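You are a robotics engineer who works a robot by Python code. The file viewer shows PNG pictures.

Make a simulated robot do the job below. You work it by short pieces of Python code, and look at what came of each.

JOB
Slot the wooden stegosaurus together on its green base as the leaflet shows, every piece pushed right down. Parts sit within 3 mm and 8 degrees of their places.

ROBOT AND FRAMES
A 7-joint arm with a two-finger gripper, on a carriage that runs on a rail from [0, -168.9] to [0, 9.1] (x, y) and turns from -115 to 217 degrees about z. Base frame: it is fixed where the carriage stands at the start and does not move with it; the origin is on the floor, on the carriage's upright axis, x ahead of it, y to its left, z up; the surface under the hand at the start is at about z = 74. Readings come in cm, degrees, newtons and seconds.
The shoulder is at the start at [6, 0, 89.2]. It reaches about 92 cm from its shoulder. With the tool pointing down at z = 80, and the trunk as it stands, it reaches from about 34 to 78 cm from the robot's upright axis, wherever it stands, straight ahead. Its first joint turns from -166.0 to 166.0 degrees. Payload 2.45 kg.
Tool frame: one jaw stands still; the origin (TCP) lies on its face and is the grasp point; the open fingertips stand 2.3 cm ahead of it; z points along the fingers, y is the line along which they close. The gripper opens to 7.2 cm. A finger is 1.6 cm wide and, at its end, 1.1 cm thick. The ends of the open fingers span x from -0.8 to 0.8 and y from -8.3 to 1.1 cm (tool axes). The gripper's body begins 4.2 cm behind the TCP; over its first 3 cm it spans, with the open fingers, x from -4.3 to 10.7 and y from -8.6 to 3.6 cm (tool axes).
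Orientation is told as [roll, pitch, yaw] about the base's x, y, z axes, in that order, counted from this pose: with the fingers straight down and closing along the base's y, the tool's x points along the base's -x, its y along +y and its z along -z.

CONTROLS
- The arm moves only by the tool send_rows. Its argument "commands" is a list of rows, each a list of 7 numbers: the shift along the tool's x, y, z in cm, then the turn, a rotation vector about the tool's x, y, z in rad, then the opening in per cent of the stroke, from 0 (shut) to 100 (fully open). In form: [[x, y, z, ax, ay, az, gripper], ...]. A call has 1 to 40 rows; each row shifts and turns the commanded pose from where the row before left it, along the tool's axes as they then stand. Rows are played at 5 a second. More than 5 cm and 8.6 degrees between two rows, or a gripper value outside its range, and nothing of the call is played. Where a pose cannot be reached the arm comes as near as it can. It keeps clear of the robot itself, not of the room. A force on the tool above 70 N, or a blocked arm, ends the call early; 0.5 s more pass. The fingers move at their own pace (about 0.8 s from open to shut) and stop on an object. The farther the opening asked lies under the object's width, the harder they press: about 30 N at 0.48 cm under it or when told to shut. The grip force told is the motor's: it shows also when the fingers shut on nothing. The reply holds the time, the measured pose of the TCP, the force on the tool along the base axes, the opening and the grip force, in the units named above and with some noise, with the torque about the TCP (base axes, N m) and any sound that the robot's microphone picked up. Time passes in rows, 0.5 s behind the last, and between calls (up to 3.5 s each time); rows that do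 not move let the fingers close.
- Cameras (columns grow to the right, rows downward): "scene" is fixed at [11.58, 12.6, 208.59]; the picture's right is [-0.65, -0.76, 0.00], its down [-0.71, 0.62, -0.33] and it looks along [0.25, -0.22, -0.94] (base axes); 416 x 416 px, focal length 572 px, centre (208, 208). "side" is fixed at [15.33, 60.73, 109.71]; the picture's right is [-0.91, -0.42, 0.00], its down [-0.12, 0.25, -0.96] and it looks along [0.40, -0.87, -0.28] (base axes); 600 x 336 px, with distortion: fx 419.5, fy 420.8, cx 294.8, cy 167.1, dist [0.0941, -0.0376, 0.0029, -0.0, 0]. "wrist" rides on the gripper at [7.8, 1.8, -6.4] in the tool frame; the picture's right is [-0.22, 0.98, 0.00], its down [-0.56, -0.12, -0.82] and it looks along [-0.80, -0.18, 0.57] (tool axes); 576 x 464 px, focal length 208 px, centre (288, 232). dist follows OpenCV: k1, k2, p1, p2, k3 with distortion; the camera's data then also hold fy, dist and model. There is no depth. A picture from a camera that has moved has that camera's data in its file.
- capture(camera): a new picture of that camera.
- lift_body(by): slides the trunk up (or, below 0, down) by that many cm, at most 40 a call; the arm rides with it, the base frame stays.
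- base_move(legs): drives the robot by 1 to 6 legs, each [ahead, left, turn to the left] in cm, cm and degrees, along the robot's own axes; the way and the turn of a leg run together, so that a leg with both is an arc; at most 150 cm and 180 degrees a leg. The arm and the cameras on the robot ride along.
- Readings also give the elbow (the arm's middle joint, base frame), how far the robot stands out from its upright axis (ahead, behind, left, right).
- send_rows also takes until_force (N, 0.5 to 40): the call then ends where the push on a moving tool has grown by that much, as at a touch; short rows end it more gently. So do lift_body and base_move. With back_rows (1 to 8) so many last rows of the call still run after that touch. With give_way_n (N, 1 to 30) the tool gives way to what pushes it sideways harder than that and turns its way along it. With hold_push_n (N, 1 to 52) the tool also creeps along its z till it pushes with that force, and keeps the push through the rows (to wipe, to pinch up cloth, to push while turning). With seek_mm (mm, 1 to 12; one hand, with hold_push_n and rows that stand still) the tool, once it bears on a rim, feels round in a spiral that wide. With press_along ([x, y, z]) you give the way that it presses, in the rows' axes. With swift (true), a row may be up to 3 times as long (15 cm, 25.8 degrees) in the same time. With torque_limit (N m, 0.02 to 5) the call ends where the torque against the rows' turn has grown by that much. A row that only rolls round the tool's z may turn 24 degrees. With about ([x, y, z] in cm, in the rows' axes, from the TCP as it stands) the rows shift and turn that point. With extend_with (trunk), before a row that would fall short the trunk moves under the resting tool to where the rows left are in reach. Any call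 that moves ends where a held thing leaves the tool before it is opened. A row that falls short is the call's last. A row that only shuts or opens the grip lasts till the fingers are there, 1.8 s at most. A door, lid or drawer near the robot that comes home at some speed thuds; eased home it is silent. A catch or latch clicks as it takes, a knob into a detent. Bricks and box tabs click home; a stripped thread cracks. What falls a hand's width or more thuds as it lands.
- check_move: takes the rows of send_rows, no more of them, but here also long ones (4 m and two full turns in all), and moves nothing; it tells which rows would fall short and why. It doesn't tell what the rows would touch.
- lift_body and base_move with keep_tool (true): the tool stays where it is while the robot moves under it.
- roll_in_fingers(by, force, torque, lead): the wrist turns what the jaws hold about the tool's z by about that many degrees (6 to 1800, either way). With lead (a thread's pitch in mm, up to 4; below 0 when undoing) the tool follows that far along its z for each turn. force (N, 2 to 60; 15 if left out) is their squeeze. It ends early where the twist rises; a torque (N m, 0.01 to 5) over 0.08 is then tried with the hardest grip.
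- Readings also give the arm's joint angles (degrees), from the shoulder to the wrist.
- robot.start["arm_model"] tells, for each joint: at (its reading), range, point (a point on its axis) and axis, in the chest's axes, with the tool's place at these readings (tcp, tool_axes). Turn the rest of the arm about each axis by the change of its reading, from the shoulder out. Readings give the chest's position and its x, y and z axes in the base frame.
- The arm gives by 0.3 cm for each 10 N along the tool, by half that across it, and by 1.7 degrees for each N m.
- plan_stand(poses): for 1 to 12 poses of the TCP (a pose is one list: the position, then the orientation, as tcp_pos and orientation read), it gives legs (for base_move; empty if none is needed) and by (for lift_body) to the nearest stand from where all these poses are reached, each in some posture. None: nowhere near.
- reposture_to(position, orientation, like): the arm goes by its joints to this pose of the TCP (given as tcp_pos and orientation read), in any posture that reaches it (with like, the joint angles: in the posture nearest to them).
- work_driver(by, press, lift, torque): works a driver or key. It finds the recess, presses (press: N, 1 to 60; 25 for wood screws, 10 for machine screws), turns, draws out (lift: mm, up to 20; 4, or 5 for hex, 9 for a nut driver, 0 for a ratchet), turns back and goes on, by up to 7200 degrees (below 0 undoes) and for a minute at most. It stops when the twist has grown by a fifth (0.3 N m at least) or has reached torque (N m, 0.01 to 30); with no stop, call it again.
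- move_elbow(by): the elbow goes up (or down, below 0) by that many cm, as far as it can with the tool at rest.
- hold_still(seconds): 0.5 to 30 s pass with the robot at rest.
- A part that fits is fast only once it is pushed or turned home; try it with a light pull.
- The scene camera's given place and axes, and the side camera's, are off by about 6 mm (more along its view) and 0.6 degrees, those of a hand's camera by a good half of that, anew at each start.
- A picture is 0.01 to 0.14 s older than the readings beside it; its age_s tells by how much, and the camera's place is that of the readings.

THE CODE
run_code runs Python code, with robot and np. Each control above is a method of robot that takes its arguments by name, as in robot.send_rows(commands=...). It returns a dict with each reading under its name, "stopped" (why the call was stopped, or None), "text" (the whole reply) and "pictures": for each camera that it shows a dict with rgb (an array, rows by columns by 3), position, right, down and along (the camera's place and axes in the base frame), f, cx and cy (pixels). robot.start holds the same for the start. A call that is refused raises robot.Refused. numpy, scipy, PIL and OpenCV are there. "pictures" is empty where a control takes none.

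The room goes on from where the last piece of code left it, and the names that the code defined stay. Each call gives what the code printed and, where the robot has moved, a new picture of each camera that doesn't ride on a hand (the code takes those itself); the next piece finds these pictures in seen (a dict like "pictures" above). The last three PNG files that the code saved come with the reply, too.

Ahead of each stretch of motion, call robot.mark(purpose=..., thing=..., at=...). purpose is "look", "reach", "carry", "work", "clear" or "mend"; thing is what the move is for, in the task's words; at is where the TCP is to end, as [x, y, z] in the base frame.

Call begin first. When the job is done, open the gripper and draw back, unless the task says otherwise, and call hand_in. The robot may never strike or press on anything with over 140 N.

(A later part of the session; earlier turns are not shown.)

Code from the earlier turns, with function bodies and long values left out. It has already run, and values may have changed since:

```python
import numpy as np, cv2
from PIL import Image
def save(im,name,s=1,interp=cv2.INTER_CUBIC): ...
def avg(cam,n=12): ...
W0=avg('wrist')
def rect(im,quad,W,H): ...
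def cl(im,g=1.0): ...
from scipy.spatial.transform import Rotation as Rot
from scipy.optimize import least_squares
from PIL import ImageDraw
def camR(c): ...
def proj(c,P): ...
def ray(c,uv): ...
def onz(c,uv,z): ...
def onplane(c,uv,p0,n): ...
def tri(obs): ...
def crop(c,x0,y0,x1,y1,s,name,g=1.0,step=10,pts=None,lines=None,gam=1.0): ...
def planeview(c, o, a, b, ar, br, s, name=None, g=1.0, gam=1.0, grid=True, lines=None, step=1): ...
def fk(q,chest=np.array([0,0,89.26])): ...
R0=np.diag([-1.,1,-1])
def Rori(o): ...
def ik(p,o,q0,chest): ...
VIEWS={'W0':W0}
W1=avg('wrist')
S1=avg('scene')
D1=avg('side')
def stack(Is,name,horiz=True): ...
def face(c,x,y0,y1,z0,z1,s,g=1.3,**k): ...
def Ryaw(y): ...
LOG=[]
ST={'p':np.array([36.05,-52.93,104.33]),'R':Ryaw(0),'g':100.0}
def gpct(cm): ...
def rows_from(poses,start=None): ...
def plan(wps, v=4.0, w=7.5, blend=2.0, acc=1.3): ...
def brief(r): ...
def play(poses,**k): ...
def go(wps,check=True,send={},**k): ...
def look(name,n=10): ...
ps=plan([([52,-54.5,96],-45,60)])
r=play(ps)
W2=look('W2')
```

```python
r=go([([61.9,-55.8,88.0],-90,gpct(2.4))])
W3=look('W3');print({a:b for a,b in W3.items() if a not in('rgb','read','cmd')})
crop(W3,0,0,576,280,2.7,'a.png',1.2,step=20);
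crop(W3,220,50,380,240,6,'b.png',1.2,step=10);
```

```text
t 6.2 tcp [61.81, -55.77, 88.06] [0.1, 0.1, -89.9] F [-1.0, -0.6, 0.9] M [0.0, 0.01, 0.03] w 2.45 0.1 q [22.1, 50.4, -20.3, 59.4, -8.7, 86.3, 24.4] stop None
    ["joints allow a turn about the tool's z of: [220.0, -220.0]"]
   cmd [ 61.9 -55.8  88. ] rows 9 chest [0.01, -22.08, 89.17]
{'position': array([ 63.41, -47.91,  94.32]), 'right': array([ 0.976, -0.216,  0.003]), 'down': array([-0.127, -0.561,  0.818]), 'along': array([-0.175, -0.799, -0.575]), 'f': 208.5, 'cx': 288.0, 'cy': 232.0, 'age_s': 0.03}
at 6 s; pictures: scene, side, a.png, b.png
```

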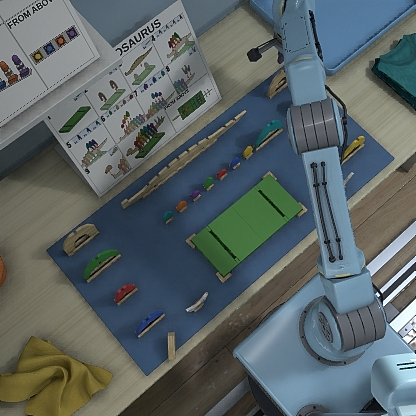

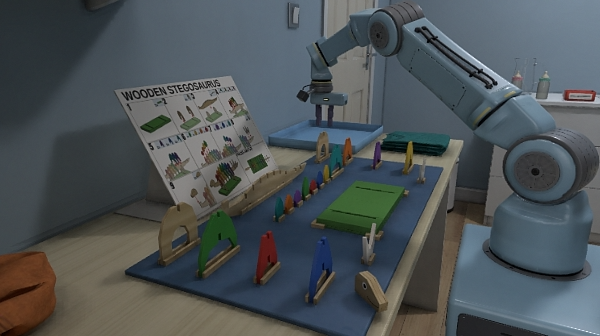

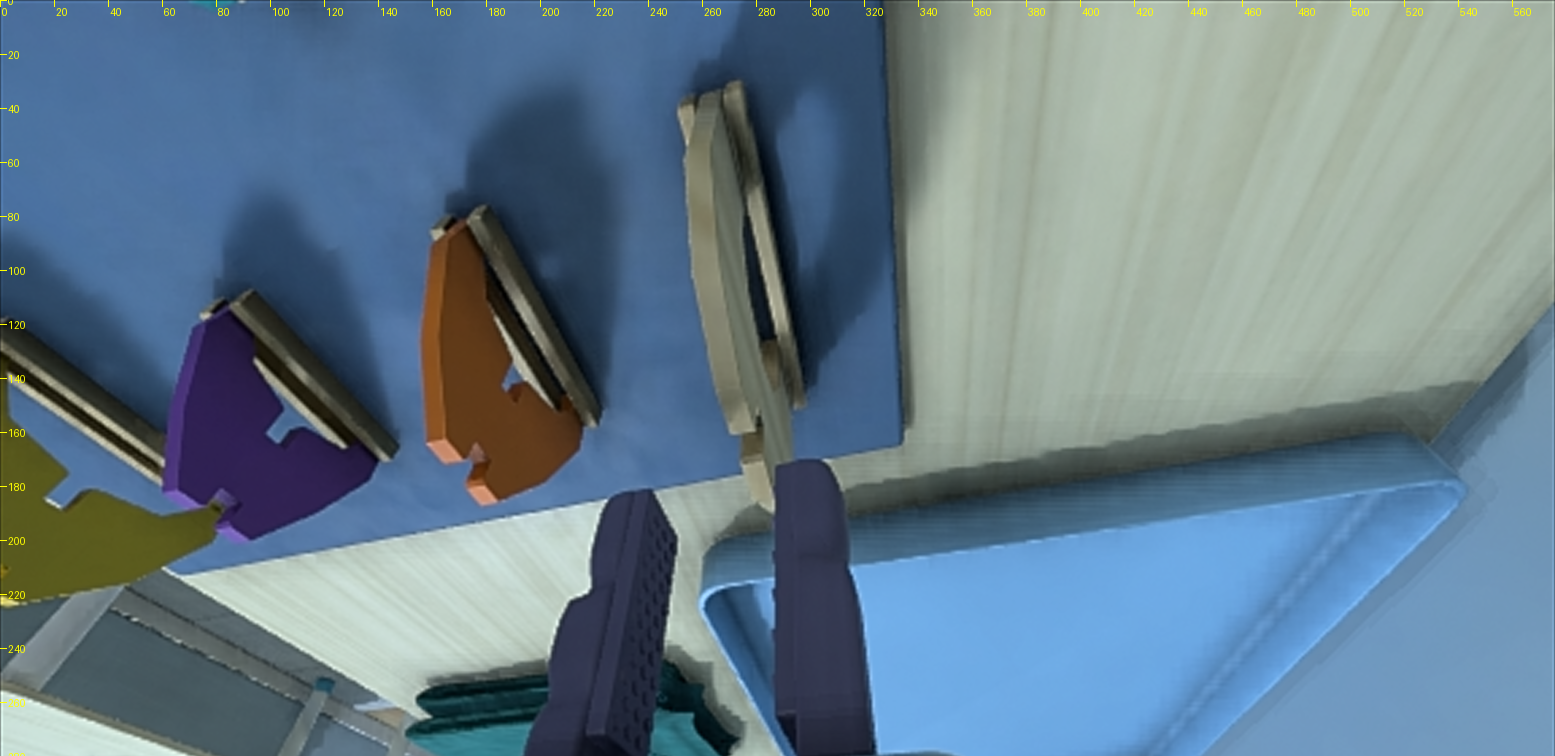

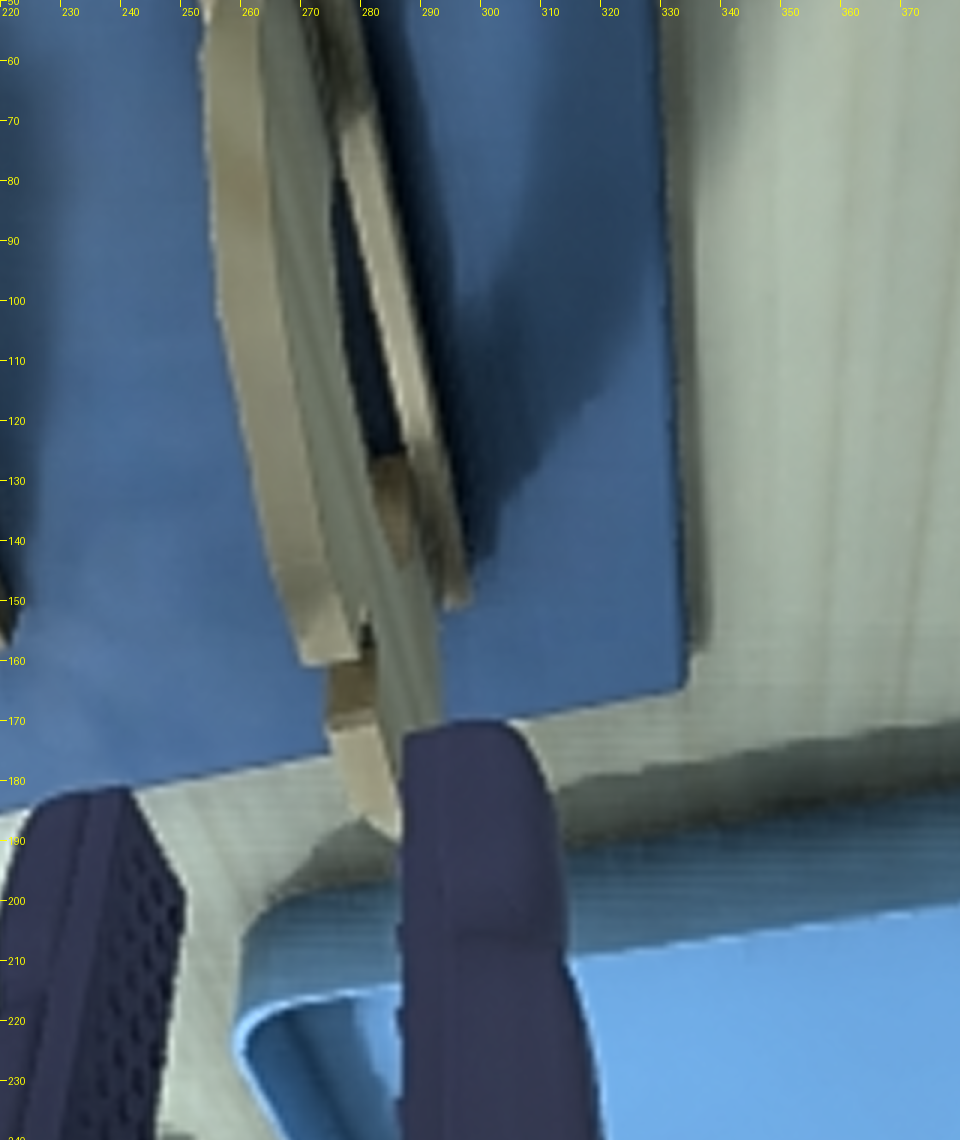

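```python
import time
src=r'''
import numpy as np, cv2
from scipy.spatial.transform import Rotation as Rot
from scipy.ndimage import map_coordinates, gaussian_filter
PV={};PM={};PS={}
def par(n,v,s,force=True):
    if force or n not in PV: PV[n]=float(v);PM[n]=float(v);PS[n]=float(s)
    return n
def rv(v): return Rot.from_rotvec(v).as_matrix()
CT=np.array([7.84,1.745,-6.38])
_r=np.array([-0.2169,0.9762,0]);_a=np.array([-0.7989,-0.1775,0.5747]);_a/=np.linalg.norm(_a);_r-=_a*(_r@_a);_r/=np.linalg.norm(_r)
RCT=np.array([_r,np.cross(_a,_r),_a]).T
MOUNT=['m.'+k for k in 'x y z a b c'.split()]
def pose6(pre): return [pre+'.'+k for k in 'x y z a b c'.split()]
def g6(names,P): 
    v=np.array([P[n] for n in names]);return v[:3],rv(np.radians(v[3:]))
VW={}
def toolpose(vn,P=PV):
    V=VW[vn];t,R=g6(V['pn'],P);return V['p0']+t,R@V['R0']
def campose(vn,P=PV):
    p,R=toolpose(vn,P)
    if not VW[vn]['wrist']: return p,R
    t,Q=g6(MOUNT,P);return p+R@(CT+t),R@Q@RCT
def cam(vn):
    c=dict(VW[vn]['c']);p,R=campose(vn);c['position']=p;c['right'],c['down'],c['along']=R.T;return c
def pj(c,X):
    x=X[:,0]/X[:,2];y=X[:,1]/X[:,2]
    if 'dist' in c:
        k1,k2,p1,p2,k3=c['dist'];r2=x*x+y*y;g=1+k1*r2+k2*r2**2+k3*r2**3
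        x,y=x*g+2*p1*x*y+p2*(r2+2*x*x), y*g+p1*(r2+2*y*y)+2*p2*x*y
    return np.stack([c['f']*x+c['cx'],c.get('fy',c['f'])*y+c['cy']],1)
class Track(dict):
    def __init__(s,P): s.P=P;s.used=[]
    def __getitem__(s,k):
        if k not in s.used: s.used.append(k)
        return s.P[k]
OB={}
class Prism:
    # fn(P)->(origin,R(cols u,w,n),loops,thickness)
    def __init__(s,name,fn,views=None,tool=False,fit=True,skip=None):
        s.name=name;s.fn=fn;s.views=views;s.tool=tool;s.fit=fit;s.gone=set();OB[name]=s
        T=Track(PV);o,R,L,t=fn(T);s.pn=T.used
        E=[];k=0;N=sum(len(l) for l in L)
        for l in L:
            n=len(l)
            for i in range(n):
                E+= [(k+i,k+(i+1)%n),(N+k+i,N+k+(i+1)%n),(k+i,N+k+i)]
            k+=n
        s.E=np.array(E);s.skip=skip
    def on(s,vn): return (s.views is None and vn not in s.gone) or (s.views is not None and vn in s.views)
    def local(s,P=PV):
        o,R,L,t=s.fn(P);A=np.concatenate([np.asarray(l,float) for l in L])
        V=np.concatenate([np.c_[A,np.full(len(A),-t/2)],np.c_[A,np.full(len(A),t/2)]])
        return V@R.T+o
    def world(s,vn,P=PV):
        V=s.local(P)
        if s.tool: p,R=toolpose(vn,P);V=V@R.T+p
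        return V
def inpoly(L,Q):
    ins=np.zeros(len(Q),bool)
    for l in L:
        a=np.asarray(l,float);b=np.roll(a,-1,0)
        y=Q[:,1:2];x=Q[:,0:1]
        with np.errstate(all='ignore'):
            c=((a[:,1]>y)!=(b[:,1]>y))&(x<(b[:,0]-a[:,0])*(y-a[:,1])/(b[:,1]-a[:,1])+a[:,0])
        ins^=(c.sum(1)%2==1)
    return ins
def hits(o,R,L,t,C,X,eps=0.06):
    c=(C-o)@R;x=(X-o)@R;d=x-c;ln=np.linalg.norm(d,axis=1)
    A=np.concatenate([np.asarray(l,float) for l in L]);lo=np.r_[A.min(0),-t/2+0.004];hi=np.r_[A.max(0),t/2-0.004]
    with np.errstate(all='ignore'):
        t0=(lo-c)/d;t1=(hi-c)/d
    a=np.maximum(np.minimum(t0,t1).max(1),0);b=np.minimum(np.maximum(t0,t1).min(1),1-eps/ln)
    out=np.zeros(len(X),bool);m=np.where(b>a)[0]
    if len(m):
        K=np.r_[0.0005,np.linspace(0.04,0.96,14),0.9995]
        tt=a[m,None]+(b-a)[m,None]*K;Q=c[:2]+d[m,None,:2]*tt[...,None]
        out[m]=inpoly(L,Q.reshape(-1,2)).reshape(len(m),-1).any(1)
    return out
def fingers(vn):
    w=VW[vn].get('w',7.2);p,R=toolpose(vn);out=[]
    F=R@np.array([[0,0,1],[1,0,0],[0,1,0.]]) # u=tool y, w=tool z, n=tool x
    out.append((p,F,[[(-0.12,2.45),(1.25,2.45),(1.6,-1),(1.8,-4.5),(-0.12,-4.5)]],2.0))
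    out.append((p,F,[[(-w+0.12,2.45),(-w-1.25,2.45),(-w-1.6,-1),(-w-1.8,-4.5),(-w+0.12,-4.5)]],2.0))
    return out
def samples(vn,names=None,step=3.0):
    V=VW[vn];c=V['c'];C,Rc=campose(vn);H,W=c['rgb'].shape[:2]
    obs=[o for o in OB.values() if o.on(vn) and not(o.tool and not V['wrist'])]
    rec=[]
    for k,o in enumerate(obs):
        Xw=o.world(vn);Xc=(Xw-C)@Rc
        for ei,(i,j) in enumerate(o.E):
            a,b=Xc[i],Xc[j]
            if a[2]<1 and b[2]<1: continue
            ta,tb=0.,1.
            if a[2]<1: ta=(1-a[2])/(b[2]-a[2])
            if b[2]<1: tb=(1-a[2])/(b[2]-a[2])
            tt=np.linspace(ta,tb,60 if np.linalg.norm(a-b)>10 else 4);XX=a+(b-a)*tt[:,None]
            uv=pj({k_:c[k_] for k_ in('f','cx','cy')},XX)
            ok=(uv[:,0]>-60)&(uv[:,0]<W+60)&(uv[:,1]>-60)&(uv[:,1]<H+60)
            if ok.sum()<2: continue
            tt=tt[ok];uv=uv[ok];s=np.r_[0,np.cumsum(np.linalg.norm(np.diff(uv,axis=0),axis=1))]
            if s[-1]<2.5: continue
            st=step if s[-1]<120 else step*2
            n=max(1,int((s[-1]-2.4)/st)+1);ss=s[-1]/2+(np.arange(n)-(n-1)/2)*st
            for t in np.interp(ss,s,tt): rec.append((k,i,j,t,ei,*(Xw[i]*(1-t)+Xw[j]*t),*(Xw[j]-Xw[i])))
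    rec=np.array(rec);X=rec[:,5:8];D=rec[:,8:11];D=D/np.linalg.norm(D,axis=1)[:,None]
    uv=pj(c,(X-C)@Rc);T=pj(c,(X+0.01*D-C)@Rc)-uv;T/=np.linalg.norm(T,axis=1)[:,None]
    ok=(uv[:,0]>3)&(uv[:,0]<W-3)&(uv[:,1]>3)&(uv[:,1]<H-3)
    if V['wrist']: ok&=~((uv[:,1]>272+np.maximum(0,(330-uv[:,0])*0.08))&(uv[:,0]<400))
    rec,X,uv,T=rec[ok],X[ok],uv[ok],T[ok]
    vis=np.ones(len(X),bool);occ=[]
    for o in obs:
        oo,R,L,t=o.fn(PV)
        if o.tool: p,Q=toolpose(vn);oo=p+Q@oo;R=Q@R
        occ.append((oo,R,L,t))
    if V['wrist']: occ+=fingers(vn)
    for oc in occ:
        m=np.where(vis)[0];vis[m[hits(*oc,C,X[m])]]=False
    return obs,rec[vis],uv[vis],T[vis]
MEAS={}
def measure(vn,rng=2.0,only=None,thr=5.0,sep=2.0,step=3.0):
    from scipy.spatial import cKDTree
    V=VW[vn];obs,rec,uv,T=samples(vn,step=step);N=np.c_[-T[:,1],T[:,0]]
    im=V['c']['rgb'].astype(np.float32)
    ds=np.arange(-rng-1.5,rng+1.51,0.25);ts=np.array([-1,0,1.])
    Q=uv[:,None,None]+N[:,None,None]*ds[None,:,None,None]+T[:,None,None]*ts[None,None,:,None]-0.5
    pr=cv2.remap(im,Q[...,0].reshape(len(uv),-1).astype(np.float32),Q[...,1].reshape(len(uv),-1).astype(np.float32),cv2.INTER_CUBIC,borderMode=cv2.BORDER_REPLICATE).reshape(len(uv),len(ds),3,3).mean(2)
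    g=(pr[:,4:]-pr[:,:-4]);dd=ds[2:-2]
    lum=g@np.array([.3,.55,.15]);G=np.sqrt(lum**2+0.25*((g-lum[...,None])**2).sum(-1))
    G=gaussian_filter(G,(0,1.0))
    pk=(G[:,1:-1]>G[:,:-2])&(G[:,1:-1]>=G[:,2:])&(np.abs(dd[1:-1])<=rng)
    sc=np.where(pk,G[:,1:-1]*np.exp(-0.5*(dd[1:-1]/rng)**2),0);k=sc.argmax(1)+1;ar=np.arange(len(uv))
    a,b,c=G[ar,k-1],G[ar,k],G[ar,k+1];off=dd[k]+0.25*0.5*(a-c)/np.minimum(a-2*b+c,-1e-6)
    ok=(sc.max(1)>0)&(b>thr)
    # drop samples with a near-parallel model edge close by
    tr=cKDTree(uv);near=np.full(len(uv),9.)
    pairs=tr.query_pairs(6.0,output_type='ndarray')
    if len(pairs):
        for i,j in (pairs.T,pairs.T[::-1]):
            d=uv[j]-uv[i];dn=(d*N[i]).sum(1);dt=np.abs((d*T[i]).sum(1));m=(np.abs((T[i]*T[j]).sum(1))>0.85)&(dt<2.2)&((rec[i,0]!=rec[j,0])|(rec[i,4]!=rec[j,4]))
            m2=m&(np.abs(dn)>0.35)
            np.minimum.at(near,i[m2],np.abs(dn[m2]))
            bad=m2&(np.abs(off[i]-dn)<np.abs(off[i]));ok[i[bad]]=False
    ok&=near>sep
    out={}
    for kk,o in enumerate(obs):
        if not o.fit or (only is not None and o.name not in only): continue
        m=ok&(rec[:,0]==kk)
        if o.skip is not None: m&=~o.skip(rec[:,1].astype(int),rec[:,2].astype(int),vn)
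        if m.sum()==0: continue
        wt=np.clip(b[m]/18,0.3,1)*np.clip(near[m]/3.5,0.5,1)
        ei=rec[m,4].astype(int);cnt=np.bincount(ei)[ei];wt=wt/np.sqrt(1+cnt/6.)
        out[o.name]=dict(i=rec[m,1].astype(int),j=rec[m,2].astype(int),t=rec[m,3],q=uv[m]+N[m]*off[m,None],n=N[m],w=wt*V.get('wt',1))
    if only is None or vn not in MEAS: MEAS[vn]=out
    else:
        for n in only: MEAS[vn].pop(n,None)
        MEAS[vn].update(out)
    V['vis']=(uv,T);return out
def resid(vn,on,Vx,cp,tp):
    M=MEAS[vn][on];X=Vx[M['i']]*(1-M['t'])[:,None]+Vx[M['j']]*M['t'][:,None]
    if OB[on].tool: X=X@tp[1].T+tp[0]
    return ((pj(VW[vn]['c'],(X-cp[0])@cp[1])-M['q'])*M['n']).sum(1)
COV={};EXTRA=[]
def solve(views,free=None,it=3,sig=0.3,rob=0.5,verb=True):
    used=sorted({on for vn in views for on in MEAS[vn] if on in OB and OB[on].on(vn)})
    names=[]
    for n in MOUNT+[n for vn in views for n in VW[vn]['pn']]+[n for on in used for n in OB[on].pn]:
        if n not in names and PS[n]>0 and (free is None or free(n)): names.append(n)
    ix={n:i for i,n in enumerate(names)};h=1e-4
    for itn in range(it):
        H=np.diag([1/PS[n]**2 for n in names]);g=np.array([(PV[n]-PM[n])/PS[n]**2 for n in names])
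        for fn,s in EXTRA:
            T=Track(PV);r=fn(T);J=np.zeros(len(names))
            for n in T.used:
                if n in ix: PV[n]+=h;J[ix[n]]=(fn(PV)-r)/h;PV[n]-=h
            H+=np.outer(J,J)/s**2;g+=J*r/s**2
        V0={};dV={}
        for on in used:
            o=OB[on];V0[on]=o.local();dV[on]=[]
            for n in o.pn:
                if n in ix: PV[n]+=h;dV[on].append((n,o.local()));PV[n]-=h
        stats={}
        for vn in views:
            cp,tp=campose(vn),toolpose(vn);dC=[]
            for n in VW[vn]['pn']+(MOUNT if VW[vn]['wrist'] else []):
                if n in ix: PV[n]+=h;dC.append((n,campose(vn),toolpose(vn)));PV[n]-=h
            rr=[]
            for on in MEAS[vn]:
                if on not in V0 or not OB[on].on(vn): continue
                r=resid(vn,on,V0[on],cp,tp);rr.append(r)
                cols=[(ix[n],(resid(vn,on,V0[on],c,t)-r)/h) for n,c,t in dC]+[(ix[n],(resid(vn,on,Vx,cp,tp)-r)/h) for n,Vx in dV[on]]
                if not cols: continue
                I=np.array([c[0] for c in cols]);J=np.array([c[1] for c in cols]).T
                w=(MEAS[vn][on]['w']/sig)**2/(1+(r/rob)**2)
                np.add.at(H,(I[:,None],I[None,:]),J.T@(J*w[:,None]));np.add.at(g,I,J.T@(w*r))
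            rr=np.concatenate(rr) if rr else np.zeros(1);stats[vn]=(len(rr),round(float(np.median(np.abs(rr))*1.48),2))
        d=np.linalg.solve(H,-g)
        for n,x in zip(names,d): PV[n]+=x
    Ci=np.linalg.inv(H)
    for n in names: COV[n]=np.sqrt(Ci[ix[n],ix[n]])
    COV['_']=(names,Ci)
    if verb: print(stats)
def show(*pre):
    for p in pre: print('  '.join('%s=%.3f(%.3f)'%(n if i==0 else n.split('.')[-1],PV[n],COV.get(n,0)) for i,n in enumerate([n for n in PV if n.startswith(p+'.')])))
'''
open('ba.py','w').write(src);exec(src)
def cam2tool(c):
    R=camR(c).T@RCT.T;U,_,Vt=np.linalg.svd(R);R=U@Vt;return c['position']-R@CT,R
def addview(vn,c):
    V=dict(c=c,wrist='read' in c,pn=pose6(vn))
    if V['wrist']:
        p1,R1=np.array(c['read']['tcp_pos']),Rori(c['read']['orientation']);p2,R2=cam2tool(c)
        V['p0']=0.6*p1+0.4*p2;V['R0']=Rot.from_matrix([R1,R2]).mean().as_matrix();V['w']=c['read']['gripper_width'];s=(0.05,0.09)
    else:
        U,_,Vt=np.linalg.svd(camR(c).T);V['p0']=np.array(c['position']);V['R0']=U@Vt;s=(1.0,0.6);V['wt']=0.5
    VW[vn]=V
    for i,n in enumerate(V['pn']): par(n,0,s[i//3])
def eul(R): return Rot.from_matrix(R@R0.T).as_euler('xyz',degrees=True)
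for vn in ['W0','W1','W2','W3']:
    c=VIEWS[vn];rd=c['read'];p2,R2=cam2tool(c);pf,Rf,_=fk(rd['joint angles'],np.array([0,0 if vn=='W0' else -22,89.24]))
    print(vn,rd['tcp_pos'],rd['orientation'],'cam',p2,eul(R2),'fk',pf,eul(Rf));addview(vn,c)
addview('S1',S1);addview('D1',D1)
for i,n in enumerate(MOUNT): par(n,0,0.3 if i<3 else 0.4)
def rectl(a0,a1,b0,b1): return [(a0,b0),(a1,b0),(a1,b1),(a0,b1)]
def Rz(d): return rv([0,0,np.radians(d)])
for n,v,s in [('mat.x',45.75,1),('mat.y',-22.6,1),('mat.z',74.5,1),('mat.c',0,0.3),('mat.w',38.8,1),('mat.l',81.8,1),('mat.t',0.5,0.1),
  ('base.x',38.0,1),('base.y',-22.7,1),('base.c',0,0.5),('base.h',2.0,0.5),('base.w',12,0.5),('base.l',26,0.5),('base.s',16.1,0.3),('base.sw',0.72,0.2),('base.sl',9.15,0.3)]: par(n,v,s)
Prism('mat',lambda P:(np.array([P['mat.x'],P['mat.y'],P['mat.z']-P['mat.t']/2]),Rz(P['mat.c']),[rectl(-P['mat.w']/2,P['mat.w']/2,-P['mat.l']/2,P['mat.l']/2)],P['mat.t']),skip=lambda i,j,vn:(i<4)|(j<4))
def fbase(P):
    s,sw,sl=P['base.s']/2,P['base.sw']/2,P['base.sl']/2
    return np.array([P['base.x'],P['base.y'],P['mat.z']+P['base.h']/2]),Rz(P['base.c']),[rectl(-P['base.w']/2,P['base.w']/2,-P['base.l']/2,P['base.l']/2),rectl(-sl,sl,s-sw,s+sw),rectl(-sl,sl,-s-sw,-s+sw)],P['base.h']
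Prism('base',fbase,skip=lambda i,j,vn:(i<12)|(j<12))
def overlay(vn,box,s,name=None,g=1.2,meas=True,gam=1.0):
    c=VW[vn]['c'];obs,rec,uv,T=samples(vn,step=1.5)
    I=crop(c,*box,s,'tmp.jpg',g,step=20,gam=gam);d=ImageDraw.Draw(I)
    for (u,v),t in zip(uv,T):
        X=(u-box[0])*s;Y=(v-box[1])*s;d.line([(X-t[0]*s*.35,Y-t[1]*s*.35),(X+t[0]*s*.35,Y+t[1]*s*.35)],fill=(255,0,255))
    if meas and vn in MEAS:
        for M in MEAS[vn].values():
            for u,v in M['q']:
                X=(u-box[0])*s;Y=(v-box[1])*s;d.ellipse([X-1,Y-1,X+1,Y+1],fill=(0,255,255))
    if name:I.save(name)
    return I
ALL=['W0','W1','W2','W3','S1','D1']
for rng in (6,4,2.5,2):
    for vn in ALL: measure(vn,rng)
    solve(ALL,rob=rng/3)
show('m','mat','base',*ALL)
overlay('W0',(0,0,576,230),2.7,'a.png');overlay('S1',(30,50,416,390),3,'b.png');overlay('D1',(110,120,460,336),4,'c.png',g=1.7);
```

```text
W0 [36.05, -30.96, 104.35] [-0.1, 0.0, 0.0] cam [ 36.004 -31.006 104.397] [ 0.018 -0.13  -0.019] fk [ 35.948 -30.992 104.377] [-0.081  0.024 -0.052]
W1 [36.04, -52.94, 104.3] [-0.1, 0.0, 0.0] cam [ 36.183 -52.876 104.281] [ 0.03  -0.016  0.038] fk [ 35.94  -52.965 104.377] [ 0.001  0.051 -0.102]
W2 [51.94, -54.39, 95.86] [-0.3, 0.4, -45.0] cam [ 52.02  -54.484  95.954] [ -0.309   0.263 -45.039] fk [ 51.95  -54.454  95.936] [ -0.316   0.274 -44.948]
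W3 [61.81, -55.77, 88.06] [0.1, 0.1, -89.9] cam [ 61.689 -55.751  87.935] [  0.182  -0.002 -89.975] fk [ 61.763 -55.753  88.048] [  0.142   0.073 -89.893]
{'W0': (268, 0.31), 'W1': (141, 0.33), 'W2': (98, 0.11), 'W3': (67, 0.24), 'S1': (228, 0.23), 'D1': (186, 0.91)}
{'W0': (269, 0.21), 'W1': (143, 0.22), 'W2': (98, 0.1), 'W3': (67, 0.17), 'S1': (220, 0.09), 'D1': (185, 0.34)}
{'W0': (267, 0.16), 'W1': (139, 0.18), 'W2': (99, 0.08), 'W3': (66, 0.19), 'S1': (232, 0.14), 'D1': (182, 0.27)}
{'W0': (267, 0.14), 'W1': (138, 0.17), 'W2': (99, 0.08), 'W3': (66, 0.17), 'S1': (232, 0.17), 'D1': (153, 0.27)}
m.x=0.061(0.103)  y=-0.045(0.092)  z=-0.049(0.269)  a=-0.103(0.073)  b=-0.342(0.122)  c=0.150(0.147)
mat.x=46.002(0.111)  y=-22.877(0.125)  z=74.564(0.290)  c=0.012(0.144)  w=38.910(0.119)  l=81.844(0.225)  t=0.500(0.100)
base.x=37.990(0.109)  y=-22.980(0.104)  c=-0.001(0.153)  h=2.003(0.059)  w=11.943(0.046)  l=25.882(0.078)  s=15.914(0.051)  sw=0.681(0.017)  sl=9.046(0.042)
W0.x=0.005(0.045)  y=-0.005(0.046)  z=-0.024(0.040)  a=-0.079(0.065)  b=-0.005(0.075)  c=-0.055(0.066)
W1.x=-0.011(0.044)  y=0.006(0.044)  z=0.057(0.044)  a=0.058(0.072)  b=-0.022(0.075)  c=0.000(0.071)
W2.x=0.013(0.044)  y=-0.004(0.042)  z=0.010(0.045)  a=0.002(0.079)  b=-0.013(0.077)  c=0.001(0.074)
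W3.x=-0.008(0.048)  y=0.008(0.048)  z=-0.042(0.045)  a=0.017(0.088)  b=-0.017(0.078)  c=0.047(0.075)
S1.x=0.204(0.654)  y=-0.388(0.531)  z=-0.170(0.510)  a=0.043(0.217)  b=-0.100(0.276)  c=-0.218(0.169)
D1.x=-0.039(0.458)  y=-0.690(0.408)  z=-0.396(0.407)  a=0.300(0.120)  b=-0.006(0.224)  c=0.424(0.252)
at 6 s; pictures: a.png, b.png, c.png
```

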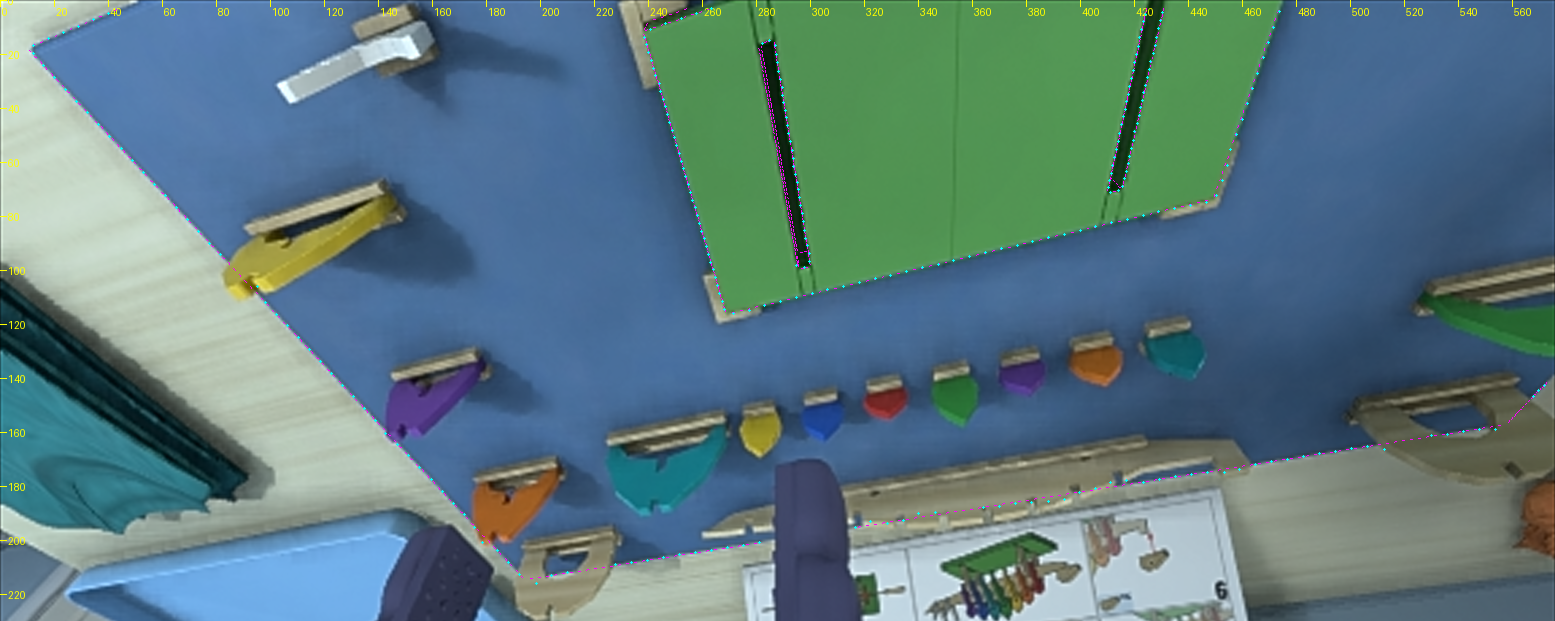

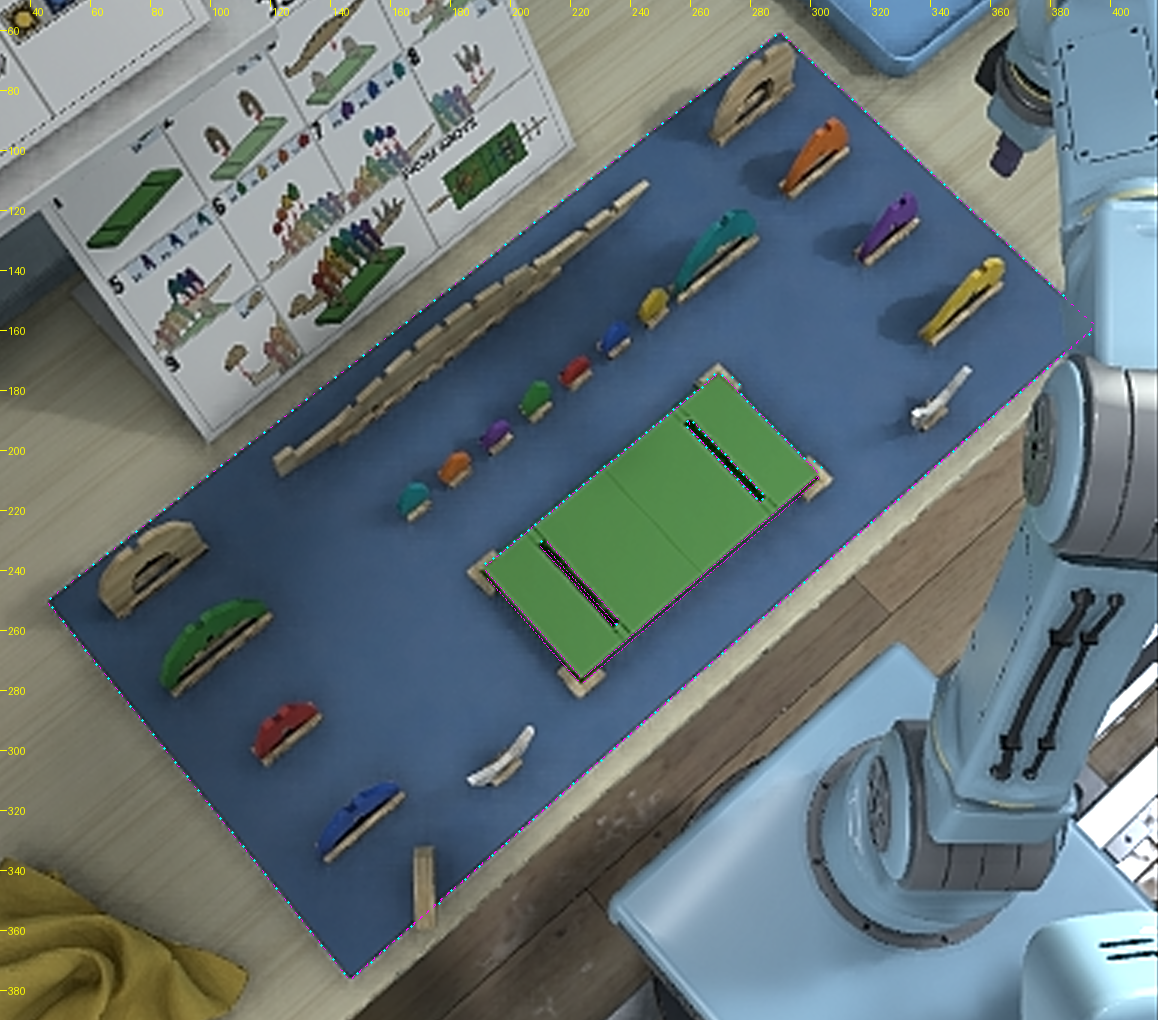

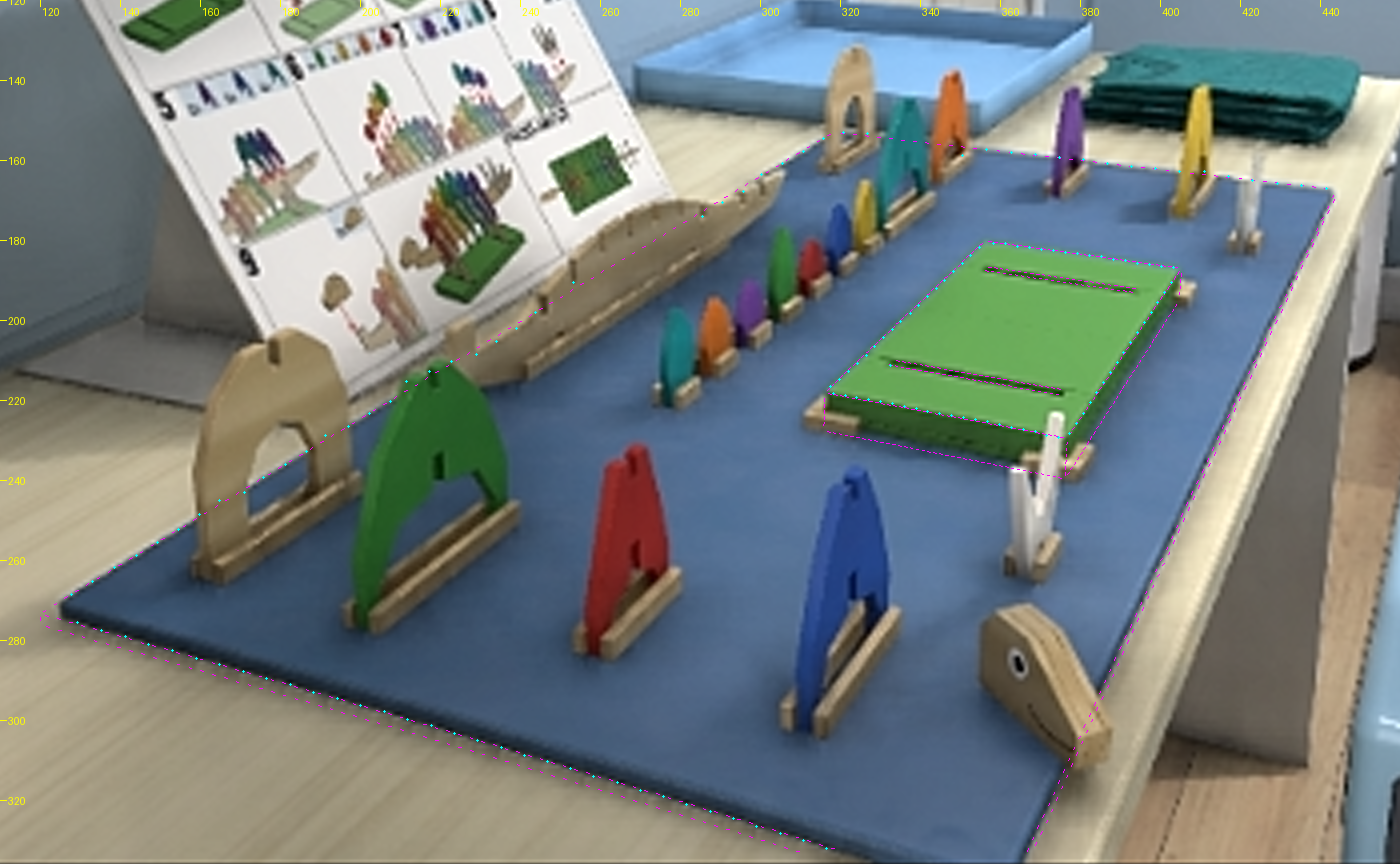

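```python
CHEST=np.array([0.0,-22.0,89.24])
def addview(vn,c,chest=None):
    V=dict(c=c,wrist='read' in c,pn=pose6(vn))
    if V['wrist']:
        rd=c['read'];p1,R1=np.array(rd['tcp_pos']),Rori(rd['orientation']);p2,R2=cam2tool(c);p3,R3,_=fk(rd['joint angles'],CHEST if chest is None else chest)
        p3=p3+np.array([0.02,0.0,-0.02])
        if np.linalg.norm(p3-p1)>0.35: print('fk differs',p3-p1);p3=p1
        V['p0']=0.35*p1+0.2*p2+0.45*p3;V['R0']=Rot.from_matrix([R1,R2,R3]).mean(weights=[.3,.3,.4]).as_matrix();V['w']=rd['gripper_width'];s=(0.04,0.06)
    else:
        U,_,Vt=np.linalg.svd(camR(c).T);V['p0']=np.array(c['position']);V['R0']=U@Vt;s=(1.0,0.6);V['wt']=0.5
    VW[vn]=V
    for i,n in enumerate(V['pn']): par(n,0,s[i//3])
addview('W0',W0,np.array([0,0,89.24]))
for vn in ['W1','W2','W3']: addview(vn,VIEWS[vn])
pts=[((125,271),(65.46,18.04,74.56)),((443.3,167.8),(26.55,-63.8,74.56)),((356,180.5),(43.96,-35.92,76.57)),((316.7,218),(43.96,-10.04,76.57)),((404.5,187.3),(32.02,-35.92,76.57)),((365.2,335),(26.55,15,74.56))][:5]
def f(x):
    for n,v in zip(VW['D1']['pn'],x):PV[n]=v
    return np.r_[(proj(cam('D1'),[p[1] for p in pts])-[p[0] for p in pts]).ravel()/0.4,x[:3]/1,x[3:]/0.6]
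s=least_squares(f,np.zeros(6));print(s.x,s.fun)
for rng in (2,1.5,1.5):
    for vn in ALL: measure(vn,rng)
    solve(ALL,rob=rng/3)
show('m','mat','base','S1','D1')
C={vn:cam(vn) for vn in ALL}
stack([stack([face(C['W0'],60.95,-50,-62,74,85,42),face(C['W2'],60.95,-50,-62,74,85,42),face(C['D1'],60.95,16,4,74,85,42,g=1.8)],None),
stack([face(C['W3'],53.85,-50,-62,74,85,42),face(C['W3'],44.85,-50,-62,74,85,42,g=2),face(C['W3'],35.55,-50,-62,74,85,42,g=1.6)],None)],'a.png',False)
stack([stack([face(C['W1'],53.25,-50,-62,74,85,42),face(C['W1'],44.25,-50,-62,74,85,42),face(C['W1'],34.95,-50,-62,74,85,42)],None),
stack([face(C['D1'],52.9,16,4,74,85,42,g=2),face(C['D1'],43.9,16,4,74,85,42,g=2),face(C['D1'],34.9,16,4,74,85,42,g=2)],None)],'b.png',False)
stack([face(C['W0'],52.0,-6,-50,74,84,35),face(C['W1'],52.0,-6,-50,74,84,35)],'c.png',False);
```

```text
[-0.441  0.617  0.206  0.305  0.161  0.479] [-0.078  0.324 -0.468  0.395  0.382 -0.208 -0.122 -0.58   0.311  0.085 -0.441  0.617  0.206  0.508  0.269  0.798]
{'W0': (269, 0.13), 'W1': (141, 0.14), 'W2': (99, 0.09), 'W3': (68, 0.17), 'S1': (232, 0.07), 'D1': (180, 0.23)}
{'W0': (262, 0.11), 'W1': (136, 0.13), 'W2': (95, 0.09), 'W3': (66, 0.19), 'S1': (232, 0.06), 'D1': (183, 0.23)}
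{'W0': (264, 0.12), 'W1': (136, 0.13), 'W2': (95, 0.09), 'W3': (66, 0.18), 'S1': (232, 0.06), 'D1': (180, 0.22)}
m.x=-0.013(0.094)  y=-0.057(0.081)  z=-0.064(0.269)  a=-0.062(0.062)  b=-0.363(0.110)  c=0.180(0.131)
mat.x=45.993(0.097)  y=-22.994(0.112)  z=74.652(0.286)  c=0.021(0.129)  w=38.876(0.107)  l=81.706(0.200)  t=0.500(0.100)
base.x=38.044(0.098)  y=-23.023(0.091)  c=-0.037(0.142)  h=1.886(0.061)  w=11.961(0.043)  l=25.925(0.070)  s=15.946(0.045)  sw=0.683(0.017)  sl=9.060(0.040)
S1.x=0.179(0.645)  y=-0.271(0.520)  z=-0.467(0.493)  a=-0.066(0.216)  b=-0.150(0.274)  c=-0.239(0.158)
D1.x=0.127(0.332)  y=-0.144(0.386)  z=-0.358(0.420)  a=0.194(0.117)  b=0.101(0.248)  c=0.340(0.180)
at 6 s; pictures: a.png, b.png, c.png
```

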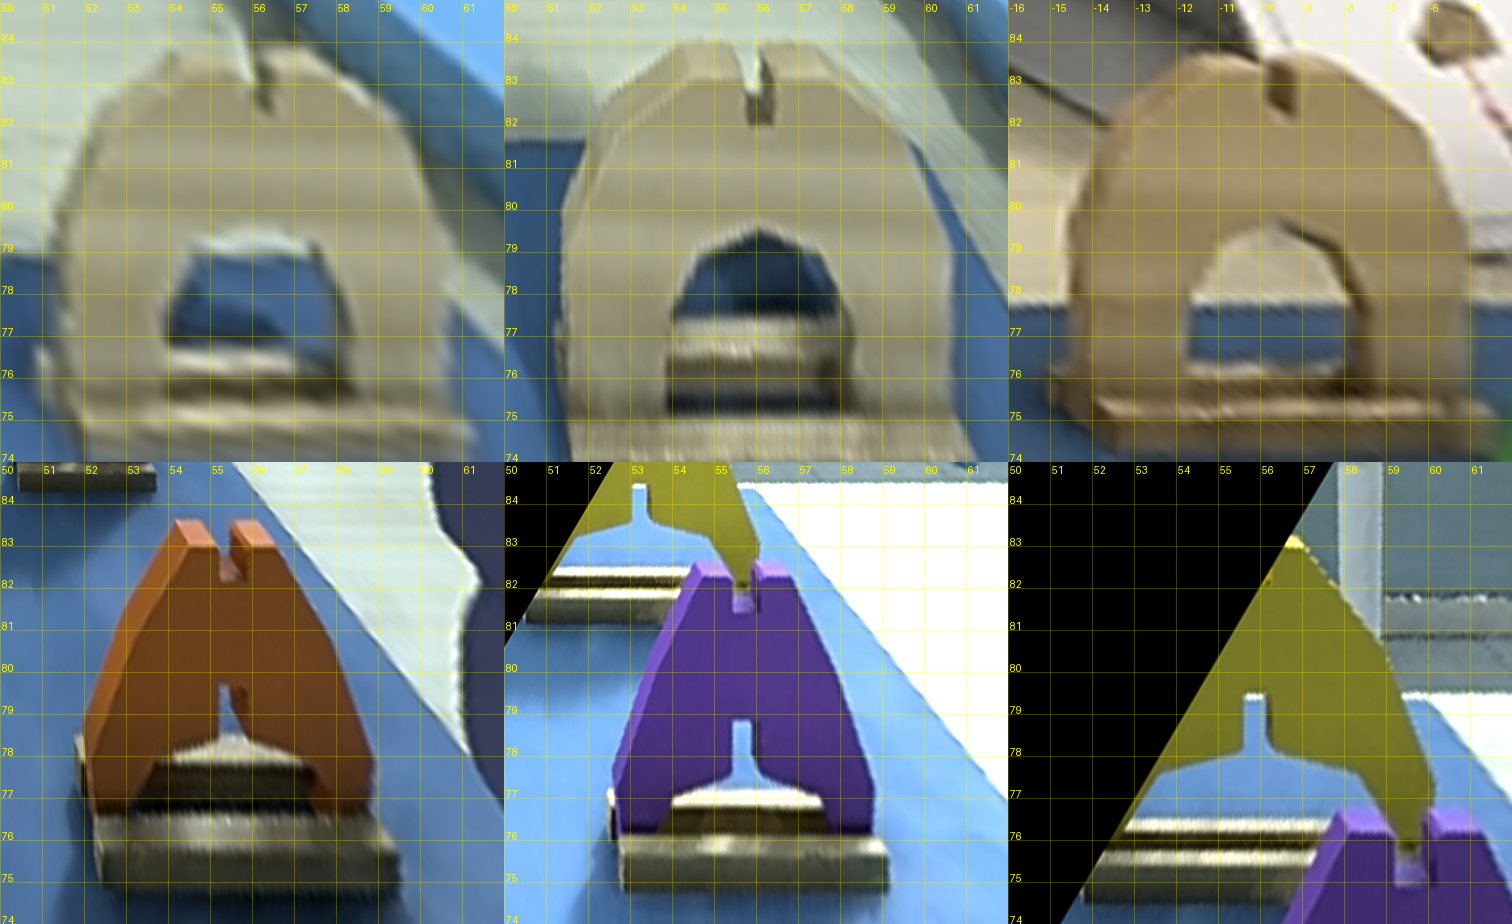

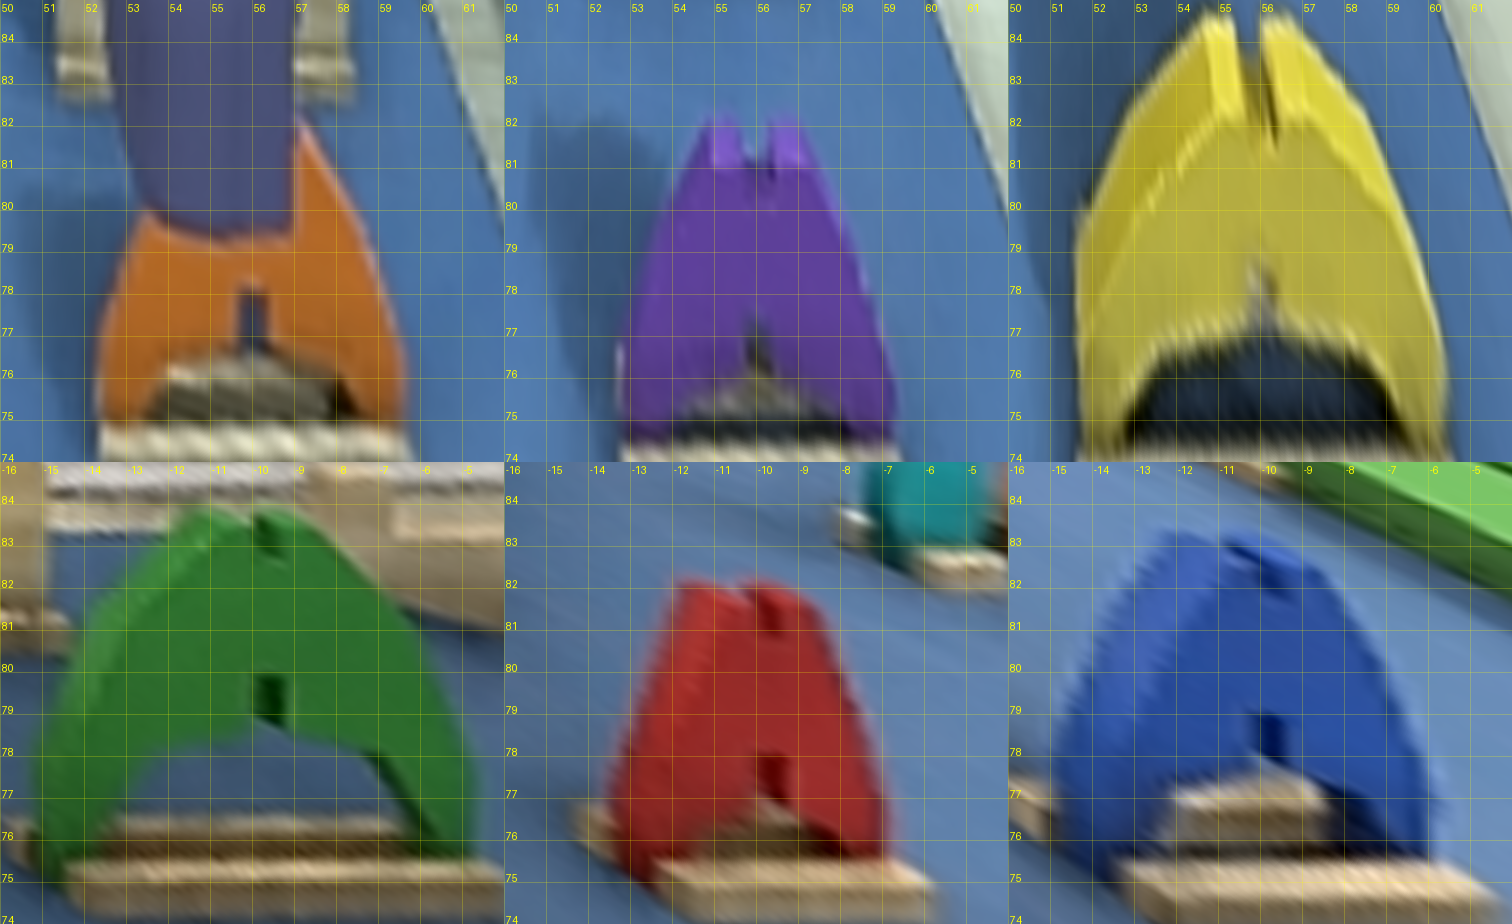

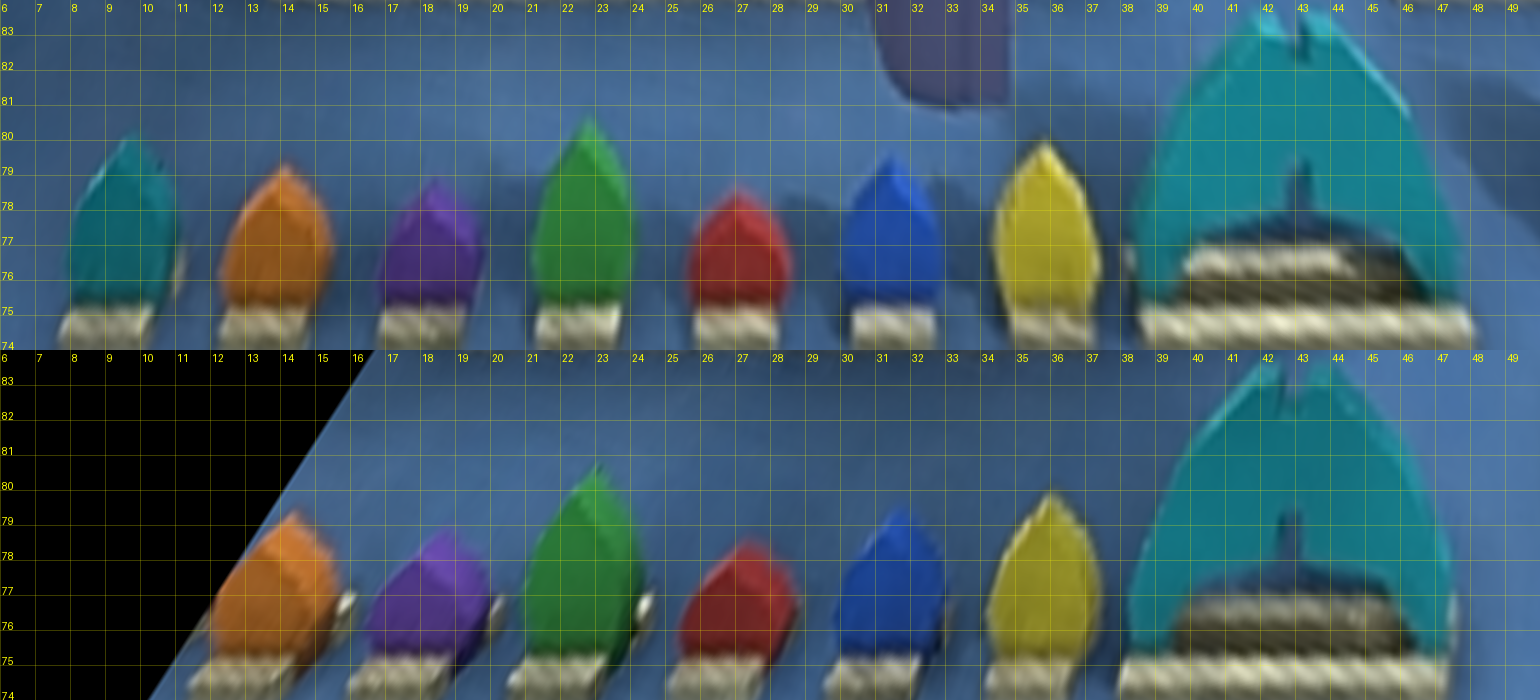

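```python
src2=r'''
RU=np.array([[0,0,1],[1,0,0],[0,1,0.]])  # u=+y, w=+z, n=+x
SH={}
par('g.t',0.6,0.02);par('g.sw',0.68,0.03)
par('g.rg',0.7,0.1);par('g.rw',0.6,0.1);par('g.rh',1.0,0.2)
def mirror(h):
    m=[(-u,w) for u,w in h[::-1] if not(isinstance(u,int) and u==0)]
    return [(float(u),w) for u,w in h]+m
def shape_leg(P):
    s=P['g.sw']/2;L=lambda k:P['leg.'+k]
    return [mirror([(0,L('ah')),(L('a1u'),L('a1w')),(L('a2u'),L('a2w')),(L('a3u'),0.),(L('W'),0.),(L('o1u'),L('o1w')),(L('o2u'),L('o2w')),(L('o3u'),L('H')),(s+L('ch'),L('H')),(s,L('H')-L('d'))])]
for k,v in dict(ah=4.9,a1u=1.55,a1w=4.2,a2u=2.2,a2w=2.4,a3u=2.2,W=4.47,o1u=4.47,o1w=4.6,o2u=3.5,o2w=7.25,o3u=1.3,H=8.7,d=1.25).items(): par('leg.'+k,v,0.25)
par('leg.ch',0,0.03);SH['leg']=shape_leg
def defrib(n,W,H,hs):
    for k,v in dict(W=W,H=H,hs=hs,b1=hs-1.2,b2u=0.63*W,b2w=hs-1.7,b3u=W-0.9,o0u=W,o1w=max(1.3,hs-2.1),o2u=0.74*W,o2w=hs+1.7,o3u=1.0,d=0.8).items(): par(n+'.'+k,v,0.12 if k in('d','o3u','o0u') else 0.3)
    def f(P):
        s=P['g.sw']/2;L=lambda k:P[n+'.'+k]
        return [mirror([(s,L('hs')),(s,L('b1')),(L('b2u'),L('b2w')),(L('b3u'),0.),(L('o0u'),0.),(L('W'),L('o1w')),(L('o2u'),L('o2w')),(L('o3u'),L('H')),(s,L('H')),(s,L('H')-L('d'))])]
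    SH[n]=f
def defplate(n,H):
    for k,v in dict(H=H,b=1.0,o1u=1.5,o1w=0.38*H,o2u=1.1,o2w=0.72*H).items(): par(n+'.'+k,v,0.25)
    def f(P):
        s=P['g.sw']/2;L=lambda k:P[n+'.'+k]
        return [mirror([(s,0.7),(s,0.),(L('b'),0.),(L('o1u'),L('o1w')),(L('o2u'),L('o2w')),(0,L('H'))])]
    SH[n]=f
def thick(sh,P): return P['head.t'] if sh=='head' else P['g.t']
def inrack(n,sh,x,y,c=0,sc=0.5):
    par(n+'.x',x,0.4);par(n+'.y',y,0.4);par(n+'.c',c,sc);par(n+'.b',0,0.5)
    o=Prism(n,lambda P:(np.array([P[n+'.x'],P[n+'.y'],P['mat.z']]),Rz(P[n+'.c'])@rv([0,np.radians(P[n+'.b']),0])@RU,SH[sh](P),thick(sh,P)));o.sh=sh;return o
def rail(n,x,y,L):
    par(n+'.x',x,0.4);par(n+'.y',y,0.4);par(n+'.L',L,0.4)
    def f(P):
        g=P['g.rg']/2;w=P['g.rw'];l=P[n+'.L']/2
        return np.array([P[n+'.x'],P[n+'.y'],P['mat.z']+P['g.rh']/2]),Rz(P['mat.c']),[rectl(g,g+w,-l,l),rectl(-g-w,-g,-l,l)],P['g.rh']
    return Prism(n,f,skip=lambda i,j,vn:(i<8)&(j<8))
'''
open('ba2.py','w').write(src2);exec(src2)
inrack('legR','leg',61.3,-56.1);inrack('legL','leg',61.3,10.1);rail('rlegR',61.3,-56.1,9.3);rail('rlegL',61.3,10.1,9.3)
RIBS=dict(red=(44.45,10.1,3.0,6.9,3.2),orange=(53.7,-56.0,3.55,7.7,4.1),yellow=(35.4,-56.0,4.3,8.3,4.7),green=(53.3,10.1,4.9,8.8,5.2),teal=(52.4,-43.0,4.5,8.5,4.9),blue=(35.3,10.1,3.95,7.9,4.3),purple=(44.7,-56.0,3.2,7.2,3.6))
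for k,(x,y,W,H,hs) in RIBS.items():
    defrib('sR'+k,W,H,hs);inrack('R'+k,'sR'+k,x,y);rail('rR'+k,x,y,2*W+0.1)
PL=dict(teal=(-9.5,4.9),orange=(-13.95,4.0),purple=(-18.35,3.6),green=(-22.7,5.3),red=(-27.1,3.3),blue=(-31.5,4.3),yellow=(-35.9,4.7))
for k,(y,H) in PL.items():
    defplate('sP'+k,H);inrack('P'+k,'sP'+k,52.35,y);rail('rP'+k,52.35,y,2.4)
MEAS.clear()
overlay('W3',(0,20,340,240),4.5,'a.png',g=1.4);overlay('W1',(220,0,576,200),4.4,'b.png');overlay('D1',(150,120,440,320),5.3,'c.png',g=1.7);
```

```text
at 6 s; pictures: a.png, b.png, c.png
```

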